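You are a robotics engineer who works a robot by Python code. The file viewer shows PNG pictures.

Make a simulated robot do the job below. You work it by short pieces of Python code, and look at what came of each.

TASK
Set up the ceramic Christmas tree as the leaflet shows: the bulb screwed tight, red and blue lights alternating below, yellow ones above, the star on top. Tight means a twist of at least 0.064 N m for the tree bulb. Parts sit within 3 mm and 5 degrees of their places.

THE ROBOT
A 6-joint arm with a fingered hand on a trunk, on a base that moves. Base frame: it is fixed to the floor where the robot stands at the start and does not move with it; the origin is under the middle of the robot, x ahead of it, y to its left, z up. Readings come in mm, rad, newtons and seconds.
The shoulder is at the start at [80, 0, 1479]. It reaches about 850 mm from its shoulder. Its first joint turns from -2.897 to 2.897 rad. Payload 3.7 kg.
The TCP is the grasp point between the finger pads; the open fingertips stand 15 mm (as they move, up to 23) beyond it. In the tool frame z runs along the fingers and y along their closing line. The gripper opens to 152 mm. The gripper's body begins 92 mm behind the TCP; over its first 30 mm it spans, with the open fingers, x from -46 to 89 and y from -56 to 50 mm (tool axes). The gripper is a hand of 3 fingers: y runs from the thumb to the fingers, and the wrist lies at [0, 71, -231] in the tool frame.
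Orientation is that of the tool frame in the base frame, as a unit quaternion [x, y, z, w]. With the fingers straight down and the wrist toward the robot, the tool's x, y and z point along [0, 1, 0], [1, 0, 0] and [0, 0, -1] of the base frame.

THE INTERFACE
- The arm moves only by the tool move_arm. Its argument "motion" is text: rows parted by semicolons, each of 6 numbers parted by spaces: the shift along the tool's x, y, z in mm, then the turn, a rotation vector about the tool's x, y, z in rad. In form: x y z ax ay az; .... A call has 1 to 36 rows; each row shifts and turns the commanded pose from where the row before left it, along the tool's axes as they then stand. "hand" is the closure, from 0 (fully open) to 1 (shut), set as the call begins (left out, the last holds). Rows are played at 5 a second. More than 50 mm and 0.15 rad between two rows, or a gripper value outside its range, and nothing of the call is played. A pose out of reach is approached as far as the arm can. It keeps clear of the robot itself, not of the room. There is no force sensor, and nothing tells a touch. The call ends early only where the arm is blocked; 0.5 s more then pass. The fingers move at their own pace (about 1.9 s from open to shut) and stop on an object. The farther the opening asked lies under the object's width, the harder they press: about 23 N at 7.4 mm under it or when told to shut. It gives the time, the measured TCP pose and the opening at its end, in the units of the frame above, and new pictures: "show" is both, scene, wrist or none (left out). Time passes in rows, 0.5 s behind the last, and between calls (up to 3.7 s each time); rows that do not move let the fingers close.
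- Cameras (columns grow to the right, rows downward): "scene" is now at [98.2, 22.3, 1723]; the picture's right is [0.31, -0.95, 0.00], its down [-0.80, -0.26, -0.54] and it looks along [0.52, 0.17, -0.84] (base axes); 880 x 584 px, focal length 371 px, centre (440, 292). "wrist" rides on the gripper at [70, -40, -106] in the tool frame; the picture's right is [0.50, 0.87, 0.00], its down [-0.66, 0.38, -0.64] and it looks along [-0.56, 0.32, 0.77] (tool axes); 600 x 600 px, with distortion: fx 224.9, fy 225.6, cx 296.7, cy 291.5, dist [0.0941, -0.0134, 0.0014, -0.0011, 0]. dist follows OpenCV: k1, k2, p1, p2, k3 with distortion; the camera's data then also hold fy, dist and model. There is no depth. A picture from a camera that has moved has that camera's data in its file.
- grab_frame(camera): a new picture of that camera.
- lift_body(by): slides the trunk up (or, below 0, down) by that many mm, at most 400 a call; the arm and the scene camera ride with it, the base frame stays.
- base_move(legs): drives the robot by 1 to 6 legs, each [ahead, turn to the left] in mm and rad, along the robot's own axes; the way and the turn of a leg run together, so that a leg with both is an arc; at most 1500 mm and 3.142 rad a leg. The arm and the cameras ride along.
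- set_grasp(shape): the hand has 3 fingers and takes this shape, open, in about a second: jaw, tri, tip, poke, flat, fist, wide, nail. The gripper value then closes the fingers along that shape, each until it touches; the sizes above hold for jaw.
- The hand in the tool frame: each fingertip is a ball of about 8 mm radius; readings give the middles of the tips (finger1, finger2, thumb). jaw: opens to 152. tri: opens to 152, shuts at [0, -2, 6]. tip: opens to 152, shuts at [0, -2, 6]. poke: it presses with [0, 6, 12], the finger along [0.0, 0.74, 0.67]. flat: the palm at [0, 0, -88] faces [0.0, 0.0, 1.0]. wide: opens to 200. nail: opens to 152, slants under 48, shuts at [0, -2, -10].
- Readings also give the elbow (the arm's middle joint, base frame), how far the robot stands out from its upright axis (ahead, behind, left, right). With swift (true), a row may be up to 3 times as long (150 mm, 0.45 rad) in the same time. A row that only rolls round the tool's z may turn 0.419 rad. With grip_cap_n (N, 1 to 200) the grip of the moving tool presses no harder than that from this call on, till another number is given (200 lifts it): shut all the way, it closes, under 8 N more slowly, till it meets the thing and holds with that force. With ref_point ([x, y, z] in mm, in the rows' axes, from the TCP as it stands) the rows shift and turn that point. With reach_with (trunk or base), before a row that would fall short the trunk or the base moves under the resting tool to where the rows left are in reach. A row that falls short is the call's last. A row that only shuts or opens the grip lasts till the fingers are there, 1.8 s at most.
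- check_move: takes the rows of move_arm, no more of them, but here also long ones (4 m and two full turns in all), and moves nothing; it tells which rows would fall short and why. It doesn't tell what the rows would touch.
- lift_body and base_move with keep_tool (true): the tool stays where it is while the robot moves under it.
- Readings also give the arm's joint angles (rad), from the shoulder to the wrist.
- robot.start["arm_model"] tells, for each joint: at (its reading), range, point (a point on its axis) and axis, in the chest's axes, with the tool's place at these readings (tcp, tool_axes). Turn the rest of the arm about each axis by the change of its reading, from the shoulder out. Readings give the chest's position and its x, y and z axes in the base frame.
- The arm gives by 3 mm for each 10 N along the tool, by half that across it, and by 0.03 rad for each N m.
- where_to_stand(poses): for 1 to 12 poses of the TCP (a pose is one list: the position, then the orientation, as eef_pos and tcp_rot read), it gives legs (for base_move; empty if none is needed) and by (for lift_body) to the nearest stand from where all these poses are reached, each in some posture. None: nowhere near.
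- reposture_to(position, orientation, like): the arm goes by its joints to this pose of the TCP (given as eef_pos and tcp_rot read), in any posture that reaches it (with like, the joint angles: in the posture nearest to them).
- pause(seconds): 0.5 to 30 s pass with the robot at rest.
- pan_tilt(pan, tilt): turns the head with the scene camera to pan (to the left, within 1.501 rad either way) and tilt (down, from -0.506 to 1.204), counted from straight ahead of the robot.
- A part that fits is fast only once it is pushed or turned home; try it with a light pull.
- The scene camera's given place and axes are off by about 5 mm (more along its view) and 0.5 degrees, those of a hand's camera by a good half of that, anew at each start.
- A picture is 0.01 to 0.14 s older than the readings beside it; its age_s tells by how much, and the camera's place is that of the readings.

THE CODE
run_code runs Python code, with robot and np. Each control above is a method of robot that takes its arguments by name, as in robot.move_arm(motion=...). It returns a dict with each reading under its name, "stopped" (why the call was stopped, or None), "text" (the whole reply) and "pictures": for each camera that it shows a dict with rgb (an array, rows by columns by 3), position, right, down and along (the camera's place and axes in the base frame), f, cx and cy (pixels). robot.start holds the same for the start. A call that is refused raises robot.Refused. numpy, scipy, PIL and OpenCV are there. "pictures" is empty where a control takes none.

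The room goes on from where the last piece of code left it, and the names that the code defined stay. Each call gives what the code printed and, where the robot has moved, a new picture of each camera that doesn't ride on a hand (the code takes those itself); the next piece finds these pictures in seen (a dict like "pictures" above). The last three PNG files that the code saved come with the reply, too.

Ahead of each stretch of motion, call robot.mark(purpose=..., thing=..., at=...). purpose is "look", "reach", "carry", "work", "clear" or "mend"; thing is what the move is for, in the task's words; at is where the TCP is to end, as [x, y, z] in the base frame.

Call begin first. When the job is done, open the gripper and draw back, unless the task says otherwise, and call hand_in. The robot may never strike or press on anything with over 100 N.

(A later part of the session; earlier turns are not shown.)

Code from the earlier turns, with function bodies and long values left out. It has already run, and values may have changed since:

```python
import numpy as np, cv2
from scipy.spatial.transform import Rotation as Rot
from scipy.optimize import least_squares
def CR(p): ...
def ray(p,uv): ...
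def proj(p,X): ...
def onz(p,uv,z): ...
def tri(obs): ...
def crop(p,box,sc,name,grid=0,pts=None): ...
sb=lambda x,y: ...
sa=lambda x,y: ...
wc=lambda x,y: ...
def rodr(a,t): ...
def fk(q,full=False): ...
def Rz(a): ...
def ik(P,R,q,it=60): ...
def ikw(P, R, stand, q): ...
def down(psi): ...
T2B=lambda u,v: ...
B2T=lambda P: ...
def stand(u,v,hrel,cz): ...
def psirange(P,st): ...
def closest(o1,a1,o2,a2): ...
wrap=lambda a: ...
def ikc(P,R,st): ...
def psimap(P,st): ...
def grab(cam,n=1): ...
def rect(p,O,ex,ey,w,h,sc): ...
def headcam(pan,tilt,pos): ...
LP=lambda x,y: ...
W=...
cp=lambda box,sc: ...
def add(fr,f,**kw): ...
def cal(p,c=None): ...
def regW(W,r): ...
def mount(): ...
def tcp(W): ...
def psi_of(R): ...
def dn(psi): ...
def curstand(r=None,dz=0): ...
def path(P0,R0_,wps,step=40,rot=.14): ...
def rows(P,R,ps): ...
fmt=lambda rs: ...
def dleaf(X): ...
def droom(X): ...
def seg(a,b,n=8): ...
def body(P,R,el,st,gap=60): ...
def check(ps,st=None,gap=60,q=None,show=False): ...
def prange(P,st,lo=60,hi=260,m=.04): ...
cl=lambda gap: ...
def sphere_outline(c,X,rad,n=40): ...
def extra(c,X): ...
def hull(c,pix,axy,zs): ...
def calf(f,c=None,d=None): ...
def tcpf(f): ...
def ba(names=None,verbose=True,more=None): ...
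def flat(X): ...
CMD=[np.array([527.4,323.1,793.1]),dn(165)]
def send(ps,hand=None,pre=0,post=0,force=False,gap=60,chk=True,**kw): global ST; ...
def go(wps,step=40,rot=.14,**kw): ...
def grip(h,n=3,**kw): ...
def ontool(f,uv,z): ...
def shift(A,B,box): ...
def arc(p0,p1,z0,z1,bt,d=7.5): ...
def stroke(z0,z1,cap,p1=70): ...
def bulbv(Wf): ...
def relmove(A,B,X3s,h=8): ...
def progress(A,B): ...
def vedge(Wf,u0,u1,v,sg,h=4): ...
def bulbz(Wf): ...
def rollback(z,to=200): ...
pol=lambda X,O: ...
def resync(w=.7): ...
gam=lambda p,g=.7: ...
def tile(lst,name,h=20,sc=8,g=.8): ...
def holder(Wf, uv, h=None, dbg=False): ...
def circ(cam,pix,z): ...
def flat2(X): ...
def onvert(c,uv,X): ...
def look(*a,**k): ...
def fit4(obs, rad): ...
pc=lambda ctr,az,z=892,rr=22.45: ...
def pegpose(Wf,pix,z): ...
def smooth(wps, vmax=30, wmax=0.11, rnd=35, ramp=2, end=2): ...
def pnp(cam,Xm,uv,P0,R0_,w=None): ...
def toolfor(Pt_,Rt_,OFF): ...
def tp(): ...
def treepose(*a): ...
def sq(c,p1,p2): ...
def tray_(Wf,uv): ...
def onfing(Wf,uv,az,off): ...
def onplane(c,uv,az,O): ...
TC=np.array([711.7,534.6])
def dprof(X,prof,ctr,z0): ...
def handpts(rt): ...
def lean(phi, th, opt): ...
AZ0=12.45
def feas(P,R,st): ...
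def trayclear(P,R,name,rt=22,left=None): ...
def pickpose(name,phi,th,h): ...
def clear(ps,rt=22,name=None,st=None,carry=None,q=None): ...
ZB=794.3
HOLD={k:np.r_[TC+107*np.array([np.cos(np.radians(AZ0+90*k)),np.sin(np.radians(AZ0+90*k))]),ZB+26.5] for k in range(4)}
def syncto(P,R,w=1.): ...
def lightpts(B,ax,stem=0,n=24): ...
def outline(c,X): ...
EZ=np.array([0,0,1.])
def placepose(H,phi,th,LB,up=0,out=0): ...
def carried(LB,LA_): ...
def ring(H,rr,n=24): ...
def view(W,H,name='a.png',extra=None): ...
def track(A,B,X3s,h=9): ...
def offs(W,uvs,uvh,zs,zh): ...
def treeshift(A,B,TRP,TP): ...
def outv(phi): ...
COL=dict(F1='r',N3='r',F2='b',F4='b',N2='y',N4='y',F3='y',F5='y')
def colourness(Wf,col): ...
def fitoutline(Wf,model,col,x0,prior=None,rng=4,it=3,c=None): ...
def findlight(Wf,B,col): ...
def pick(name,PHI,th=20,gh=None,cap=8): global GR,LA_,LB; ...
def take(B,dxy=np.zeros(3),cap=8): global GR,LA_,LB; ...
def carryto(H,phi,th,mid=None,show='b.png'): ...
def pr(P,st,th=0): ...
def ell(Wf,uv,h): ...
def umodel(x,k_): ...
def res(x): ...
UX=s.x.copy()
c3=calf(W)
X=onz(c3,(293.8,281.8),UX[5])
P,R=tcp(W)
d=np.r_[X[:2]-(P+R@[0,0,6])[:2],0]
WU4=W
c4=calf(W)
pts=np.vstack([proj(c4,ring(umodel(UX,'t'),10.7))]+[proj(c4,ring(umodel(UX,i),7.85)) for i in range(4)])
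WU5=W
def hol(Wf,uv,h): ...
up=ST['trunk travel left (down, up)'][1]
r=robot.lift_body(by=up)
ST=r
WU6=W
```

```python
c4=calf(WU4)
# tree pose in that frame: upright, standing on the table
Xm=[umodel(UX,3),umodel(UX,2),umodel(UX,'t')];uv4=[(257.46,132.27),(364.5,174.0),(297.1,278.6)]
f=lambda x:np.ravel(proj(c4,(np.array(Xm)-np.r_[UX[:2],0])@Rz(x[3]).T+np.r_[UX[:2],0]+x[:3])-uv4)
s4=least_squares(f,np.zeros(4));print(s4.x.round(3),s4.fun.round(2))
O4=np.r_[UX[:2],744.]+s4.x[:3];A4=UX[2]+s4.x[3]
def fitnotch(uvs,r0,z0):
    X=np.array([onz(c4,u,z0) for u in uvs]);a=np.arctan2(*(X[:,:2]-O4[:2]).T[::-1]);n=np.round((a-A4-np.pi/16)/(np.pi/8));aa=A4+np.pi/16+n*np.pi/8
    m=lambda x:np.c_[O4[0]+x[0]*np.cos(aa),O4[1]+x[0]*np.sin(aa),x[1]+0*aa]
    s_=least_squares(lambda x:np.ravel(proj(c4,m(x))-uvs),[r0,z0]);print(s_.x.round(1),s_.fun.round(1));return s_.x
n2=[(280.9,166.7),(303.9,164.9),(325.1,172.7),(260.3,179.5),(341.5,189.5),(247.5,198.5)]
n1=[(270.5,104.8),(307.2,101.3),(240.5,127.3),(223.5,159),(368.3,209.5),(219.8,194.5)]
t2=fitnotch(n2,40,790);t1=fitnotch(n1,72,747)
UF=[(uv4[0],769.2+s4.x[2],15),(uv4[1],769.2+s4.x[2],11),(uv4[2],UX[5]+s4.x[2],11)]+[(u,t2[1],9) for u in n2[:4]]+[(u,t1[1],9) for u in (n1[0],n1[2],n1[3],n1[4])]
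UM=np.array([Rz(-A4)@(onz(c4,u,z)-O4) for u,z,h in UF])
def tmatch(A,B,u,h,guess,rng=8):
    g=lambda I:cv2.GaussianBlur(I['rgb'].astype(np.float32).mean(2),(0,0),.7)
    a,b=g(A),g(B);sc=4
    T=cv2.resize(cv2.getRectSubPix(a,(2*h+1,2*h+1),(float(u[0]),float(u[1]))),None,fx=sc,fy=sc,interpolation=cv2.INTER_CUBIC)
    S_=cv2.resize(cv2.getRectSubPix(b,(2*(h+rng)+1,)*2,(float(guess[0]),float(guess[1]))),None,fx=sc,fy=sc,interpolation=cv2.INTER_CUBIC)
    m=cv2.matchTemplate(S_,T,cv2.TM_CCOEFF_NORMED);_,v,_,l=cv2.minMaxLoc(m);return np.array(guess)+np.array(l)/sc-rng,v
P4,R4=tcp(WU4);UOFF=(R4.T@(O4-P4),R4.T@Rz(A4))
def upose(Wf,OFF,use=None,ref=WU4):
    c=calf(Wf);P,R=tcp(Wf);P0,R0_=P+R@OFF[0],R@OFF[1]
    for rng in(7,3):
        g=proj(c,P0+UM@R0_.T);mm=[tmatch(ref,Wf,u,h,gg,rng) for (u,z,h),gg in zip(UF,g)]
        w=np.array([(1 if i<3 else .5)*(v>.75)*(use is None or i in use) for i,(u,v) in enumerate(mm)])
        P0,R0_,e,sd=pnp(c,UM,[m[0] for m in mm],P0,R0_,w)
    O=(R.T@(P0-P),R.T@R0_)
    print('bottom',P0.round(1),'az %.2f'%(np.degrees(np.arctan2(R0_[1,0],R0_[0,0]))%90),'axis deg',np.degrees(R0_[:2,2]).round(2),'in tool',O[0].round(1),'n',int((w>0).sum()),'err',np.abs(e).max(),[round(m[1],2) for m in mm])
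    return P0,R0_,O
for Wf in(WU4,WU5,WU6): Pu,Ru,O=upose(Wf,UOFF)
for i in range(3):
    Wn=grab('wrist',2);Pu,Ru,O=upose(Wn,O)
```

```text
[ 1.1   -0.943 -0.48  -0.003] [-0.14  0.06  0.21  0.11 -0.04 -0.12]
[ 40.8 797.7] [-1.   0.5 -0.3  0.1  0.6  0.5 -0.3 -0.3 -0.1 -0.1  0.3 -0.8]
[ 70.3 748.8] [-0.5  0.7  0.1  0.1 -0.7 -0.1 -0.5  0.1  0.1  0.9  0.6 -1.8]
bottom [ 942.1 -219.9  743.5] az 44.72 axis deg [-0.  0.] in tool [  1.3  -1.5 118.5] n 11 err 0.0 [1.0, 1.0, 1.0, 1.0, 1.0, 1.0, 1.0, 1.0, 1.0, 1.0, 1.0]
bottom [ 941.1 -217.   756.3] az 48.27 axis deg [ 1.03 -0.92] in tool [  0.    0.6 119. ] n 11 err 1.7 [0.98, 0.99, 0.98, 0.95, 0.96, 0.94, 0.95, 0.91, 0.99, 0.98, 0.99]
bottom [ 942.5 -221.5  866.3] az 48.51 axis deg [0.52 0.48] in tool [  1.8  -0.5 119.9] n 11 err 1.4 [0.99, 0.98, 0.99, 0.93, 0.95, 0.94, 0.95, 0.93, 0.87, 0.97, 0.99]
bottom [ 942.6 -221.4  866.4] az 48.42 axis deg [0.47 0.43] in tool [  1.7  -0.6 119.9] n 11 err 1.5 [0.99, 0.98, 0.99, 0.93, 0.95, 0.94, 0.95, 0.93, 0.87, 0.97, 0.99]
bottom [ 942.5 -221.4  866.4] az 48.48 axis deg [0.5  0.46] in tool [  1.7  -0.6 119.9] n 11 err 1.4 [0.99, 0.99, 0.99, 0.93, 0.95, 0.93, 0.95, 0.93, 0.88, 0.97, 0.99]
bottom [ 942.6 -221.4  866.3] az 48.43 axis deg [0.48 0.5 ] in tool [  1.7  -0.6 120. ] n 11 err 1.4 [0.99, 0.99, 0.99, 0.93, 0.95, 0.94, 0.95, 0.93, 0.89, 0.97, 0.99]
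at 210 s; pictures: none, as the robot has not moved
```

```python
UOFF=O
P,R=tcp(WU6);psi_now=psi_of(R);az_now=48.47
PSIP=(psi_now+57.45-az_now+90)%360;print(psi_now,PSIP)
Rp=dn(PSIP);Pp=np.r_[TC,930.6+119.9]
wps=[(np.array([930,0,1025.]),dn(12)),(np.array([865,300,1072.]),dn(54)),(np.array([765,480,1090.]),dn(PSIP-7)),(Pp+[0,0,32],Rp)]
ps2=smooth(wps,vmax=32,wmax=.1,rnd=70,ramp=4,end=5)
UPROF=np.array([[77,0],[77,5],[69,12],[69,26],[50,26],[33,46],[45,49],[45,55],[11,104],[11,126],[0,126]],float)
cr=np.array([[r_*np.cos(a),r_*np.sin(a),116,5] for a in np.arange(0,6.28,.26) for r_ in(73,50,25)])
m=clear(ps2,rt=18,carry=cr);check(ps2,gap=20,show=True)
print('rim to leaflet',min(dleaf(P_+cr[:,:3]@R_.T).min() for P_,R_ in ps2),'room',min(droom(P_+cr[:,:3]@R_.T).min() for P_,R_ in ps2))
```

```text
347.6666541516283 86.64665415162824
{'tree': 16.4, 'tray': 99.0, 'placed': 99.0, 'upper': 99.0}
[ 942. -211.  988.] 349 [ 1.25  0.71  0.    0.91  0.4  -1.03  2.5 ] 0.5 [ 678.  -20. 1241.] 180
[ 941. -198.  990.] 350 [ 1.23  0.67  0.    0.99  0.39 -1.07  2.51] 0.5 [ 674.  -11. 1232.] 171
[ 940. -179.  993.] 352 [ 1.21  0.62  0.    1.09  0.39 -1.13  2.52] 0.49 [ 668.    0. 1221.] 159
[ 939. -154.  998.] 355 [ 1.18  0.57  0.    1.21  0.39 -1.19  2.53] 0.48 [ 662.   15. 1209.] 147
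[ 937. -123. 1003.] 358 [ 1.13  0.51  0.    1.33  0.39 -1.26  2.54] 0.47 [ 654.   32. 1197.] 135
[ 935.  -91. 1009.] 2 [ 1.09  0.46  0.    1.44  0.39 -1.32  2.55] 0.45 [ 648.   47. 1188.] 126
[ 933.  -60. 1014.] 5 [ 1.03  0.42  0.    1.53  0.39 -1.37  2.56] 0.44 [ 642.   62. 1180.] 118
[ 930.  -29. 1020.] 9 [ 0.98  0.38  0.    1.62  0.39 -1.42  2.57] 0.43 [ 636.   75. 1174.] 112
[ 927.    2. 1025.] 13 [ 0.92  0.35  0.    1.7   0.4  -1.46  2.58] 0.43 [ 630.   87. 1168.] 107
[ 922.   33. 1030.] 17 [ 0.87  0.31  0.    1.77  0.4  -1.5   2.58] 0.42 [ 624.   99. 1164.] 102
[ 916.   64. 1035.] 21 [ 0.8   0.29  0.    1.83  0.41 -1.53  2.59] 0.42 [ 619.  110. 1160.] 99
[ 909.   95. 1040.] 25 [ 0.74  0.26  0.    1.88  0.41 -1.57  2.59] 0.41 [ 613.  119. 1157.] 96
[ 903.  126. 1045.] 30 [ 0.67  0.25  0.    1.93  0.42 -1.6   2.6 ] 0.4 [ 609.  129. 1155.] 94
[ 896.  157. 1050.] 34 [ 0.6   0.23  0.    1.97  0.42 -1.62  2.61] 0.39 [ 607.  138. 1154.] 93
[ 889.  188. 1054.] 38 [ 0.52  0.23  0.    2.    0.42 -1.64  2.62] 0.36 [ 605.  146. 1153.] 92
[ 883.  219. 1059.] 43 [ 0.44  0.23  0.    2.02  0.42 -1.66  2.63] 0.35 [ 605.  155. 1153.] 92
[ 875.  249. 1064.] 47 [ 0.36  0.23  0.    2.03  0.41 -1.67  2.64] 0.33 [ 606.  164. 1154.] 93
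[ 866.  279. 1068.] 51 [ 0.28  0.24  0.    2.04  0.41 -1.69  2.65] 0.32 [ 607.  174. 1155.] 93
[ 855.  309. 1072.] 55 [ 0.2   0.25  0.    2.05  0.41 -1.7   2.66] 0.31 [ 607.  184. 1155.] 94
[ 843.  338. 1076.] 59 [ 0.12  0.26  0.    2.05  0.4  -1.7   2.68] 0.3 [ 606.  194. 1156.] 95
[ 828.  366. 1079.] 63 [ 0.03  0.27  0.    2.05  0.39 -1.71  2.69] 0.3 [ 604.  204. 1158.] 96
[ 813.  394. 1081.] 67 [-0.05  0.28  0.    2.04  0.39 -1.71  2.7 ] 0.3 [ 603.  215. 1159.] 97
[ 797.  422. 1084.] 71 [-0.13  0.3   0.    2.02  0.38 -1.71  2.71] 0.3 [ 602.  227. 1162.] 100
[ 781.  448. 1086.] 75 [-0.21  0.32  0.    2.    0.37 -1.7   2.71] 0.29 [ 600.  239. 1164.] 103
[ 763.  474. 1086.] 79 [-0.28  0.33  0.    1.97  0.36 -1.69  2.72] 0.28 [ 596.  251. 1167.] 107
[ 748.  496. 1087.] 82 [-0.34  0.35  0.    1.95  0.36 -1.68  2.72] 0.28 [ 593.  261. 1169.] 111
[ 734.  512. 1086.] 84 [-0.39  0.36  0.    1.92  0.35 -1.66  2.73] 0.27 [ 590.  268. 1171.] 115
[ 723.  523. 1084.] 85 [-0.43  0.37  0.    1.91  0.34 -1.65  2.73] 0.27 [ 586.  273. 1172.] 117
[ 715.  531. 1083.] 86 [-0.46  0.37  0.    1.89  0.34 -1.64  2.74] 0.27 [ 584.  277. 1173.] 119
[ 712.  535. 1082.] 87 [-0.47  0.38  0.    1.89  0.33 -1.63  2.74] 0.26 [ 582.  278. 1173.] 120
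n 30 margin 0.26 leaflet 92 room 33 maxstep 0.13 q end [-0.47  0.38  0.    1.89  0.33 -1.63  2.74]
rim to leaflet 190.47378746350287 room 110.24741528816344
at 210 s; pictures: none, as the robot has not moved
```

```python
r=send(ps2,gap=20,post=2);look(r,save='b.png',n=8);WU7=W
Pu,Ru,O=upose(W,UOFF)
S=grab('scene',6);SU3=S;cS3=cal(S)
crop(gam(S,.8),(185,310,355,480),6,'a.png',grid=10)
```

```text
n 30 margin 0.26 leaflet 92 room 33 maxstep 0.13 q end [-0.47  0.38  0.    1.89  0.33 -1.63  2.74]
W97 tcp [ 713.4  535.6 1079.3] read [713.0, 536.4, 1078.9] psi 86.4 tilt 0.03 gap 18.3 tips [[14.2, 7.2, 5.8], [-12.0, 7.2, 6.2], [-0.6, -16.9, 5.0]] t 217.1 stopped None
  cmd [ 711.7  534.6 1082.5] psi 86.6 cam-cmd [ 1.7  1.  -3.2] [-0.4 -0.2 -5. ] read-cmd [ 1.3  1.8 -3.6] [ 0.   0.  -5.5]
bottom [717.5 538.2 959.6] az 58.63 axis deg [-1.41 -0.37] in tool [  3.9  -2.9 119.7] n 10 err 1.5 [0.98, 0.95, 0.79, 0.92, 0.95, 0.87, 0.88, 0.31, 0.83, 0.91, 0.96]
at 217 s; pictures: scene, b.png, a.png
```

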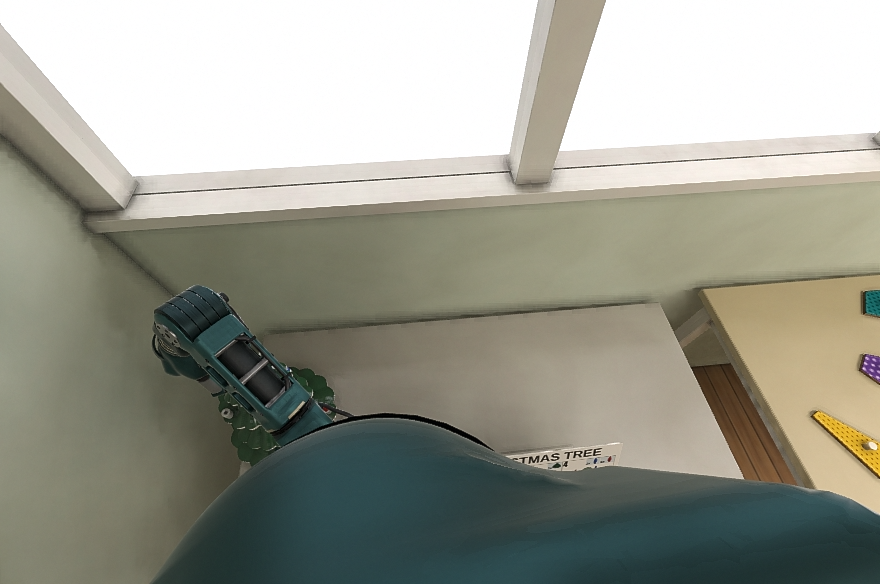

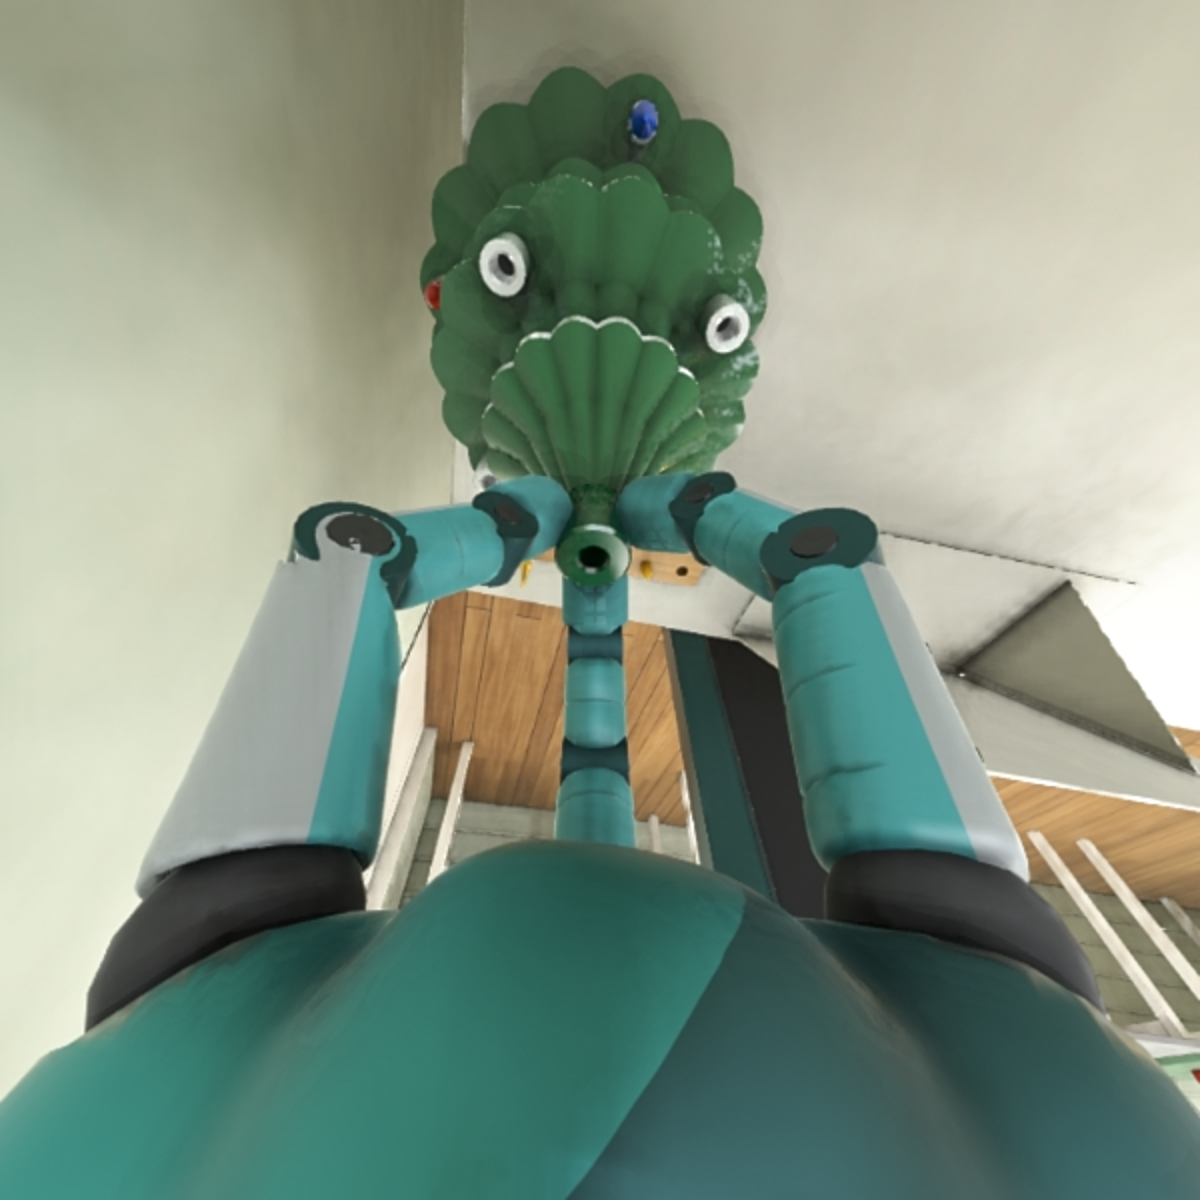

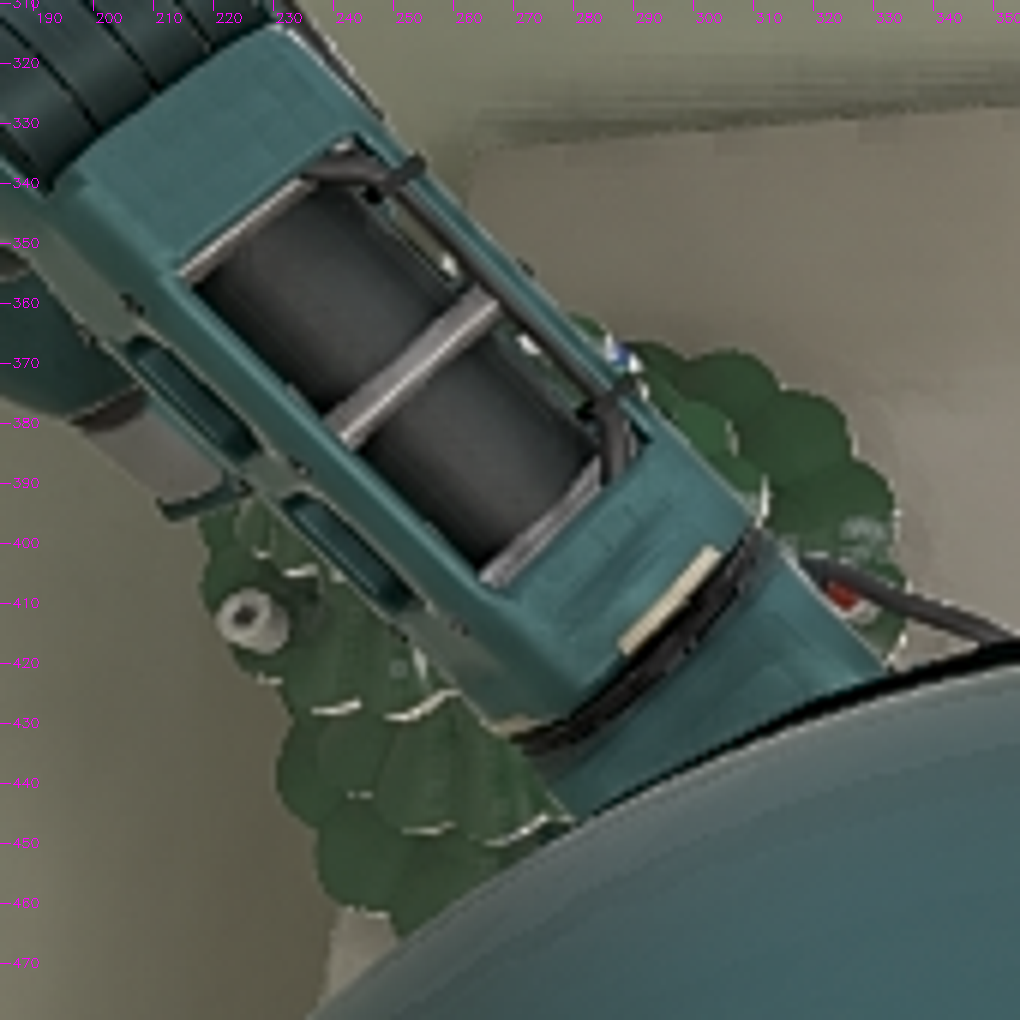

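```python
Wn=grab('wrist',8);Pu,Ru,O=upose(Wn,O);c=calf(Wn)
print(tcp(Wn)[0])
for kk,col in((0,'F4'),(1,'N3')):
    print(kk,findlight(Wn,HOLD[kk],COL[col]))
aa=np.radians(AZ0)+np.pi/16+np.arange(16)*np.pi/8
pts=np.vstack([outline(c,lightpts(HOLD[0],EZ)),outline(c,lightpts(HOLD[1],EZ)),proj(c,ring(HOLD[0],7.85)),proj(c,np.c_[TC[0]+116*np.cos(aa),TC[1]+116*np.sin(aa),ZB+3+0*aa])])
crop(gam(Wn,.7),(200,20,400,200),5.5,'a.png',grid=10,pts=pts)
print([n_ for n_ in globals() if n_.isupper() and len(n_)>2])
```

```text
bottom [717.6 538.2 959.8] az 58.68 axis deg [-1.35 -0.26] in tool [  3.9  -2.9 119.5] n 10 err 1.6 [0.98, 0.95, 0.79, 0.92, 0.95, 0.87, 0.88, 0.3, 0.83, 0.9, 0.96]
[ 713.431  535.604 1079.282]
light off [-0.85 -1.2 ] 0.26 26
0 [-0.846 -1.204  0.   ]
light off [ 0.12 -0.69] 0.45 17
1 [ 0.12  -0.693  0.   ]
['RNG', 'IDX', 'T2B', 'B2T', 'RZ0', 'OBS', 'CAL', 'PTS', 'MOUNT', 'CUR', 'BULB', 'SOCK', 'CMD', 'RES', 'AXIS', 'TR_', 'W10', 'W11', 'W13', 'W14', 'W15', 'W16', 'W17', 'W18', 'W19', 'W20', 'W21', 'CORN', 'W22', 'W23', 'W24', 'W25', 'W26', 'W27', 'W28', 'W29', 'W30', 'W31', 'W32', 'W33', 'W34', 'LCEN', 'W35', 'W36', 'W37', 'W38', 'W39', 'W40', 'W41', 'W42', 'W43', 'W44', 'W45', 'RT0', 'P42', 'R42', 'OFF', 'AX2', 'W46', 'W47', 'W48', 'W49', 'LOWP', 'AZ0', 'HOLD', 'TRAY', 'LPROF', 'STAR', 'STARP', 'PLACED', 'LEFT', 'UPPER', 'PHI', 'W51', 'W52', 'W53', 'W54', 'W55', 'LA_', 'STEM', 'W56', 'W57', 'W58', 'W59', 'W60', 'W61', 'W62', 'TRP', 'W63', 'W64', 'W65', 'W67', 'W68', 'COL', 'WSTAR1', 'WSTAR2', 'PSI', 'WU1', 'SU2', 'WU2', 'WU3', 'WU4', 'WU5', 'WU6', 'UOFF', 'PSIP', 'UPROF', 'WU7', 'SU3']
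at 217 s; pictures: a.png
```

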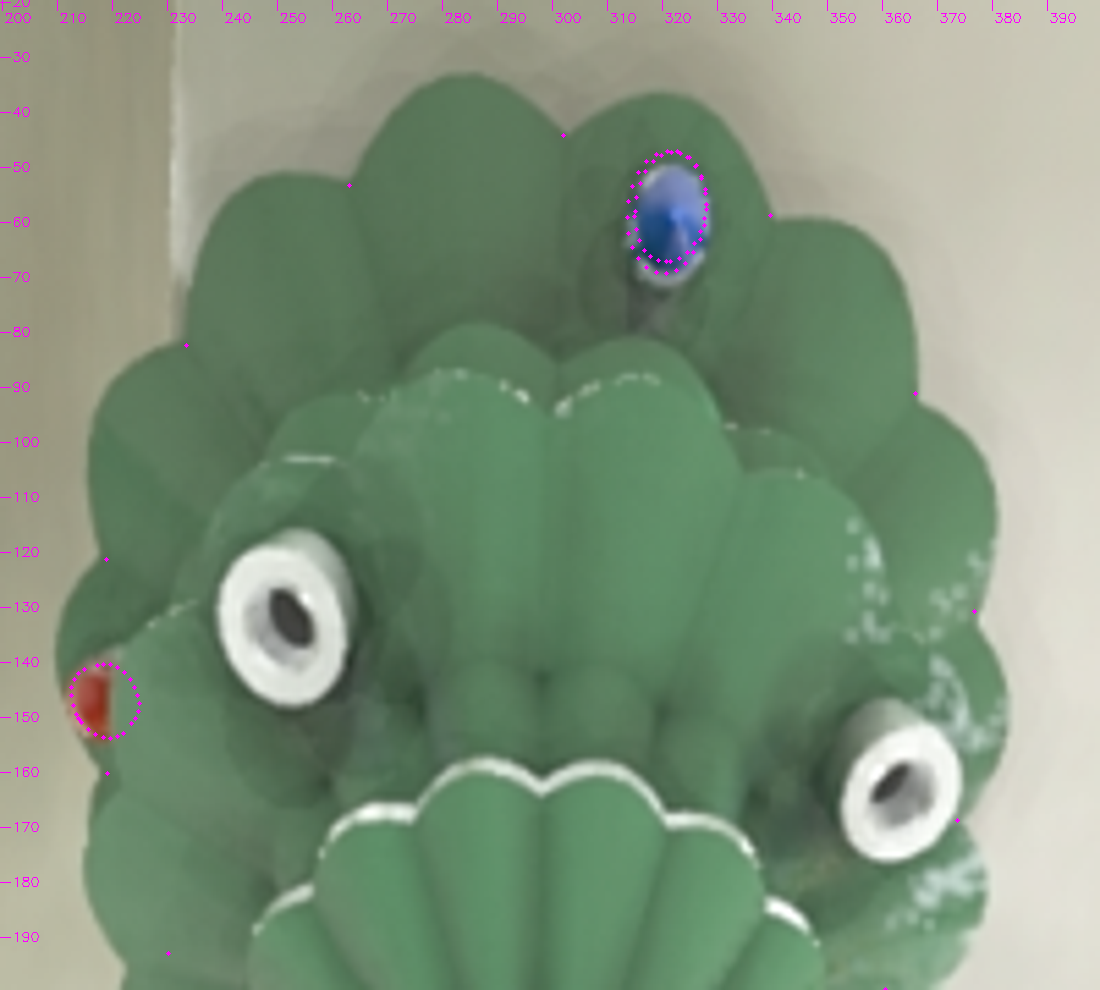

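```python
TCn=TC+[-.5,-.8]
def target_R(Ru):
    az=np.arctan2(Ru[1,0],Ru[0,0]);t=np.radians(AZ0+45);return Rz(t+np.round((az-t)/(np.pi/2))*np.pi/2)
def ucorr(Pu,Ru,Pt,wt=1.,Wf=None):
    # move the command so that the tree goes from (Pu,Ru) to (Pt, upright)
    rv=Rot.from_matrix(target_R(Ru)@Ru.T).as_rotvec();rv[:2]*=wt;D=Rot.from_rotvec(rv).as_matrix()
    P,R=tcp(Wf);Pn=Pt+D@(P-Pu);return CMD[0]+(Pn-P),D@CMD[1]
Pn,Rn=ucorr(Pu,Ru,np.r_[TCn,950.5],.8,Wn);print(Pn-CMD[0])
r=go([((Pn+CMD[0])/2+[0,0,1.5],Rot.from_matrix([Rn,CMD[1]]).mean().as_matrix()),(Pn,Rn)],post=1,gap=20);look(r,save=None,n=8);WU8=W
Pu,Ru,O=upose(W,O);c=calf(W)
for kk,col in((0,'F4'),(1,'N3')): findlight(W,HOLD[kk],COL[col])
pts=np.vstack([outline(c,lightpts(HOLD[0],EZ)),proj(c,np.c_[TC[0]+116*np.cos(aa),TC[1]+116*np.sin(aa),ZB+3+0*aa]),proj(c,Pu+UM@Ru.T)])
crop(gam(W,.7),(190,20,410,310),4,'a.png',grid=10,pts=pts)
```

```text
[-4.174 -3.882 -9.222]
n 2 margin 0.25 leaflet 116 room 131 maxstep 0.02 q end [-0.46  0.35  0.    1.89  0.34 -1.62  2.75]
W98 tcp [ 709.6  531.4 1070.5] read [709.0, 530.2, 1072.1] psi 85.1 tilt 1.17 gap 18.4 tips [[14.2, 7.2, 5.8], [-12.0, 7.2, 6.2], [-0.6, -16.9, 5.0]] t 218.2 stopped None
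  cmd [ 707.5  530.7 1073.3] psi 85.4 cam-cmd [ 2.1  0.7 -2.8] [ 0.4  1.4 -4.7] read-cmd [ 1.5 -0.5 -1.2] [ 0.1  3.3 -5.9]
bottom [712.6 534.3 949.5] az 57.51 axis deg [-1.37 -0.72] in tool [  5.2  -3.7 121. ] n 10 err 1.5 [0.97, 0.95, 0.8, 0.92, 0.94, 0.89, 0.86, 0.31, 0.84, 0.88, 0.95]
light off [ 1.16 -0.91] 0.26 26
light off [ 2.04 -0.7 ] 0.34 19
at 218 s; pictures: scene, a.png
```

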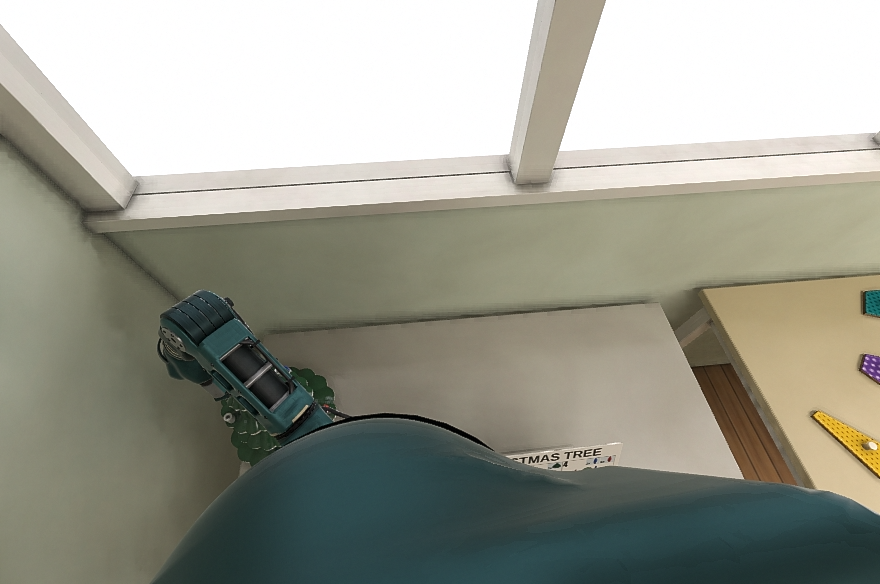

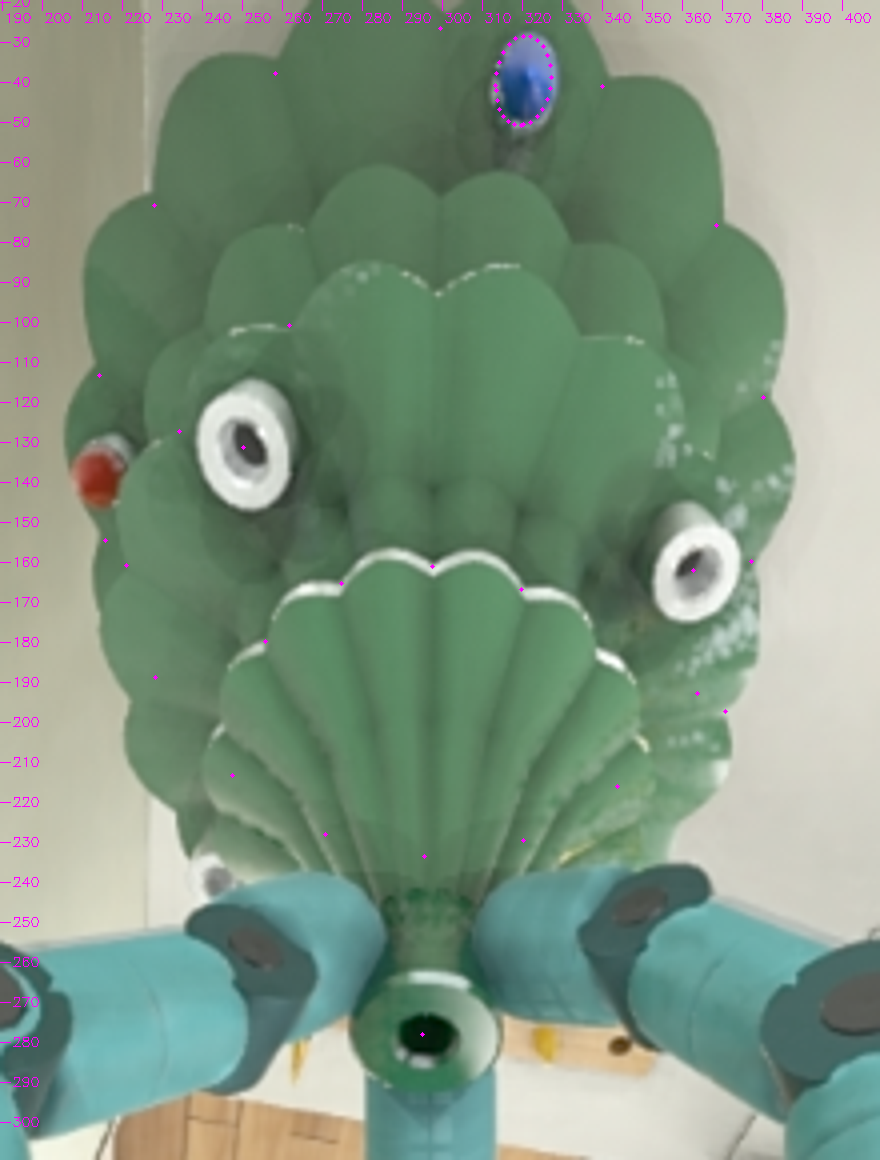

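```python
P0=CMD[0].copy()
r=go([(P0+[.6,-.4,-3],CMD[1],3),(P0+[1.0,-.2,-12],CMD[1],3)],gap=20);look(r,save=None,n=8);WU9=W
Pu,Ru,O=upose(W,O);c=calf(W)
for kk,col in((0,'F4'),(1,'N3')): findlight(W,HOLD[kk],COL[col])
pts=np.vstack([outline(c,lightpts(HOLD[0],EZ)),proj(c,np.c_[TC[0]+116*np.cos(aa),TC[1]+116*np.sin(aa),ZB+3+0*aa]),proj(c,Pu+UM@Ru.T)])
crop(gam(W,.7),(190,10,410,310),4,'a.png',grid=10,pts=pts)
```

```text
n 6 margin 0.25 leaflet 113 room 131 maxstep 0.01 q end [-0.46  0.34  0.    1.86  0.34 -1.58  2.74]
W99 tcp [ 710.9  531.9 1058.7] read [709.9, 532.0, 1058.9] psi 85.1 tilt 1.24 gap 18.4 tips [[14.2, 7.2, 5.8], [-11.1, 6.7, 5.7], [-0.6, -16.9, 5.0]] t 219.9 stopped None
  cmd [ 708.5  530.5 1061.3] psi 85.4 cam-cmd [ 2.3  1.4 -2.6] [ 0.4  2.7 -5. ] read-cmd [ 1.4  1.5 -2.4] [ 0.2  5.3 -5.9]
bottom [712.4 534.9 938. ] az 57.61 axis deg [-0.53 -0.59] in tool [  3.8  -3.6 120.6] n 10 err 1.5 [0.98, 0.95, 0.77, 0.91, 0.94, 0.87, 0.85, 0.3, 0.87, 0.81, 0.96]
light off [ 0.74 -1.04] 0.35 28
light off [-0.34  1.67] 0.34 20
at 220 s; pictures: scene, a.png
```

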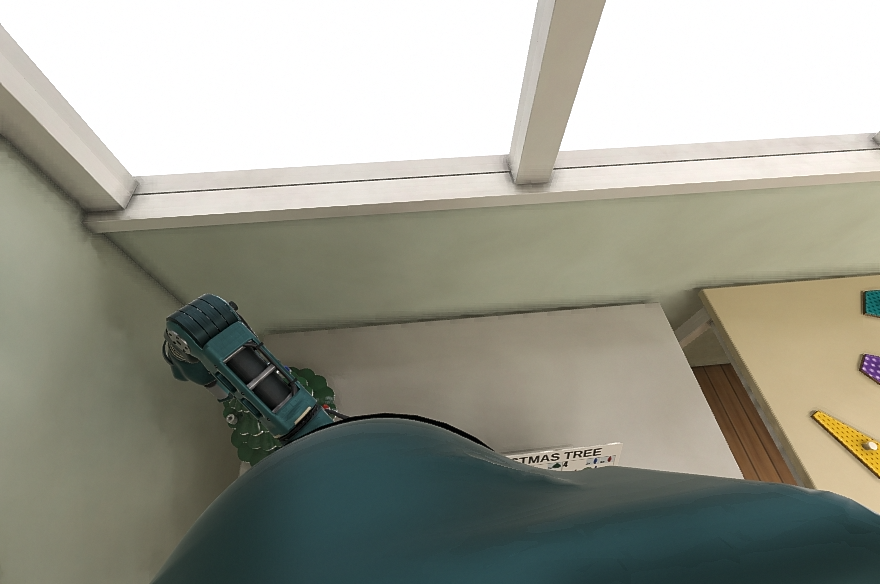

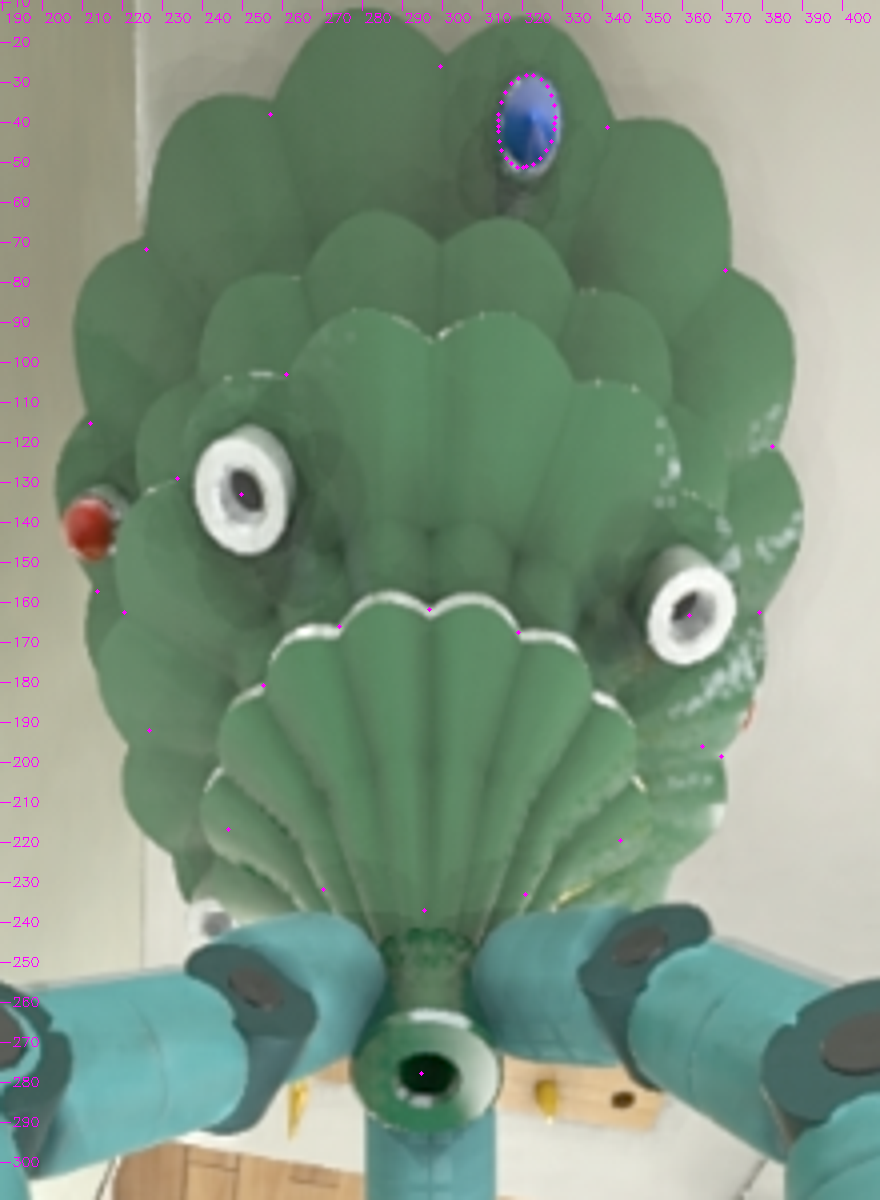

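```python
P0=CMD[0].copy()
robot.mark(purpose='work',thing='upper tree',at=[TC[0],TC[1],1050])
r=go([(P0+[.8,.8,-12],CMD[1],3)],gap=20);look(r,save=None,n=8);WU10=W
Pu,Ru,O=upose(W,O);c=calf(W)
for kk,col in((0,'F4'),(1,'N3')): findlight(W,HOLD[kk],COL[col])
pts=np.vstack([outline(c,lightpts(HOLD[0],EZ)),proj(c,np.c_[TC[0]+116*np.cos(aa),TC[1]+116*np.sin(aa),ZB+3+0*aa]),proj(c,Pu+UM@Ru.T)])
crop(gam(W,.7),(190,10,410,310),4,'a.png',grid=10,pts=pts)
```

```text
n 5 margin 0.27 leaflet 111 room 130 maxstep 0.01 q end [-0.46  0.32  0.    1.83  0.34 -1.54  2.72]
W100 tcp [ 710.9  531.7 1053.2] read [710.2, 533.5, 1052.7] psi 85.2 tilt 0.87 gap 18.8 tips [[14.2, 7.2, 5.8], [-12.2, 6.7, 5.3], [-0.6, -16.9, 5.0]] t 221.4 stopped None
  cmd [ 709.3  531.3 1049.3] psi 85.4 cam-cmd [1.6 0.4 3.9] [ 3.6 -3.7 -4.4] read-cmd [0.9 2.2 3.4] [ 3.8 -4.9 -4. ]
bottom [712.6 533.2 933.1] az 57.68 axis deg [-0.54  0.03] in tool [  3.3  -1.7 120.1] n 9 err 0.8 [0.98, 0.94, 0.82, 0.92, 0.94, 0.9, 0.86, 0.36, 0.87, 0.65, 0.93]
light off [ 0.76 -2.69] 0.32 28
light off [ 1.4  -1.62] 0.58 24
at 221 s; pictures: scene, a.png
```

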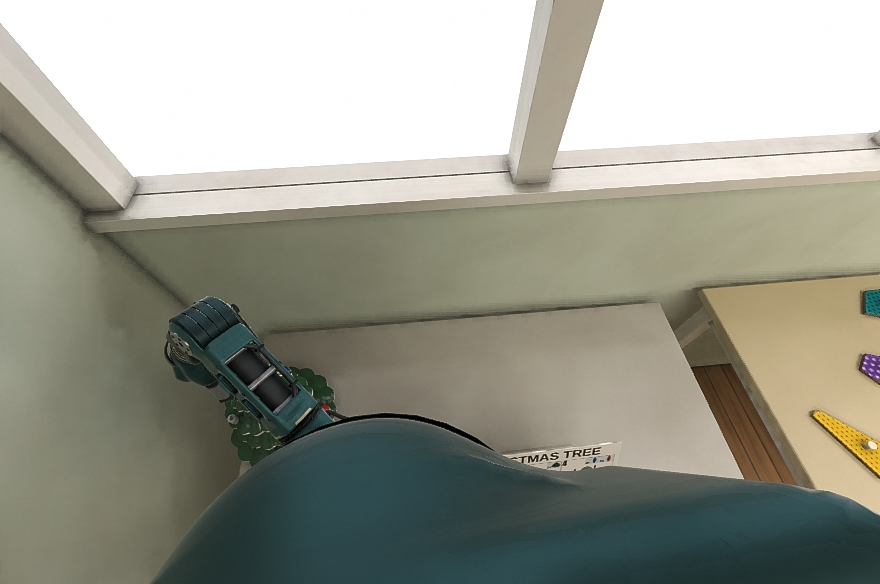

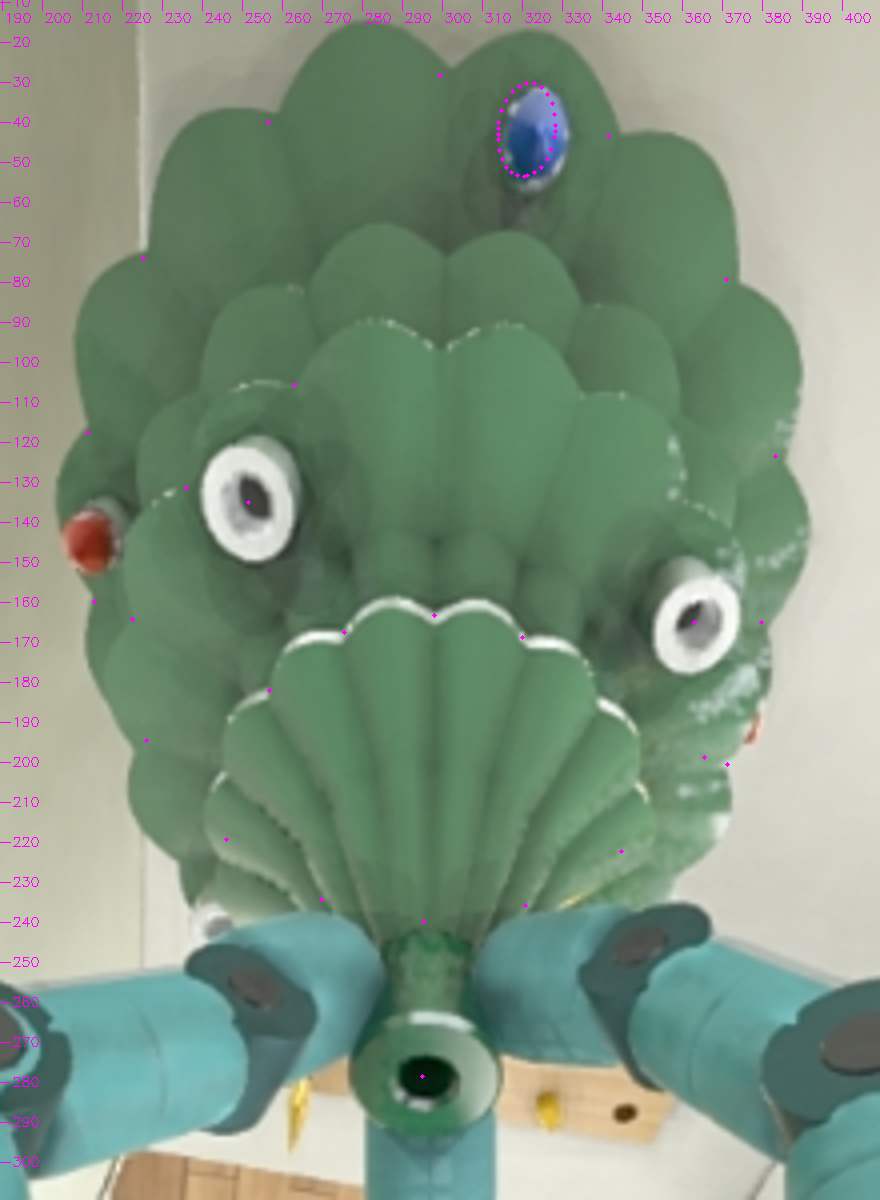

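```python
P0=CMD[0].copy()+[0,0,4.5]
robot.mark(purpose='clear',thing='upper tree',at=(P0+[0,0,28]).tolist())
r=go([(P0,CMD[1])],hand=cl(40),post=3,gap=40)
look(r,save=None,n=4);print(ST['finger_gap']);assert ST['finger_gap']>32
Wrel=W;Pu,Ru,O=upose(W,O)
r=go([(P0+[0,0,28],CMD[1],14)],gap=40);look(r,save='b.png',n=8);WU11=W
c=calf(W);UO=np.r_[TC,932.];HU={j:UO+np.r_[61.05*np.array([np.cos(np.radians(57.5+90*j)),np.sin(np.radians(57.5+90*j))]),25.7] for j in range(4)}
pts=np.vstack([proj(c,ring(HU[j],7.85)) for j in range(4)]+[proj(c,ring(UO+[0,0,125.6],10.7))])
crop(gam(W,.7),(200,90,400,290),5,'a.png',grid=10,pts=pts)
```

```text
n 1 margin 0.28 leaflet 114 room 130 maxstep 0.01 q end [-0.46  0.34  0.    1.82  0.34 -1.55  2.72]
W101 tcp [ 711.7  532.5 1052. ] read [710.7, 532.4, 1050.5] psi 85.2 tilt 1.18 gap 42.2 tips [[23.4, 14.3, 6.1], [-25.1, 13.9, 6.2], [0.4, -29.0, 6.1]] t 222.7 stopped None
  cmd [ 709.3  531.3 1053.8] psi 85.4 cam-cmd [ 2.4  1.2 -1.8] [-5.   0.  -4.2] read-cmd [ 1.4  1.1 -3.3] [-4.1 -2.6 -3.9]
42.2
bottom [712.  535.4 934.2] az 57.66 axis deg [-0.58 -0.18] in tool [  2.2  -4.  117.7] n 9 err 0.8 [0.98, 0.95, 0.89, 0.9, 0.94, 0.9, 0.88, 0.22, 0.87, 0.69, 0.92]
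n 2 margin 0.24 leaflet 116 room 130 maxstep 0.05 q end [-0.46  0.37  0.    1.89  0.34 -1.64  2.76]
W102 tcp [ 712.5  533.  1080.1] read [713.2, 532.5, 1081.1] psi 85.2 tilt 1.07 gap 42.1 tips [[23.4, 14.3, 6.1], [-25.1, 13.9, 6.2], [-0.7, -28.4, 6.5]] t 223.6 stopped None
  cmd [ 709.3  531.3 1081.8] psi 85.4 cam-cmd [ 3.1  1.7 -1.7] [-4.7 -1.9 -4.1] read-cmd [ 3.9  1.2 -0.7] [-4.1 -2.6 -3.9]
at 224 s; pictures: scene, b.png, a.png
```

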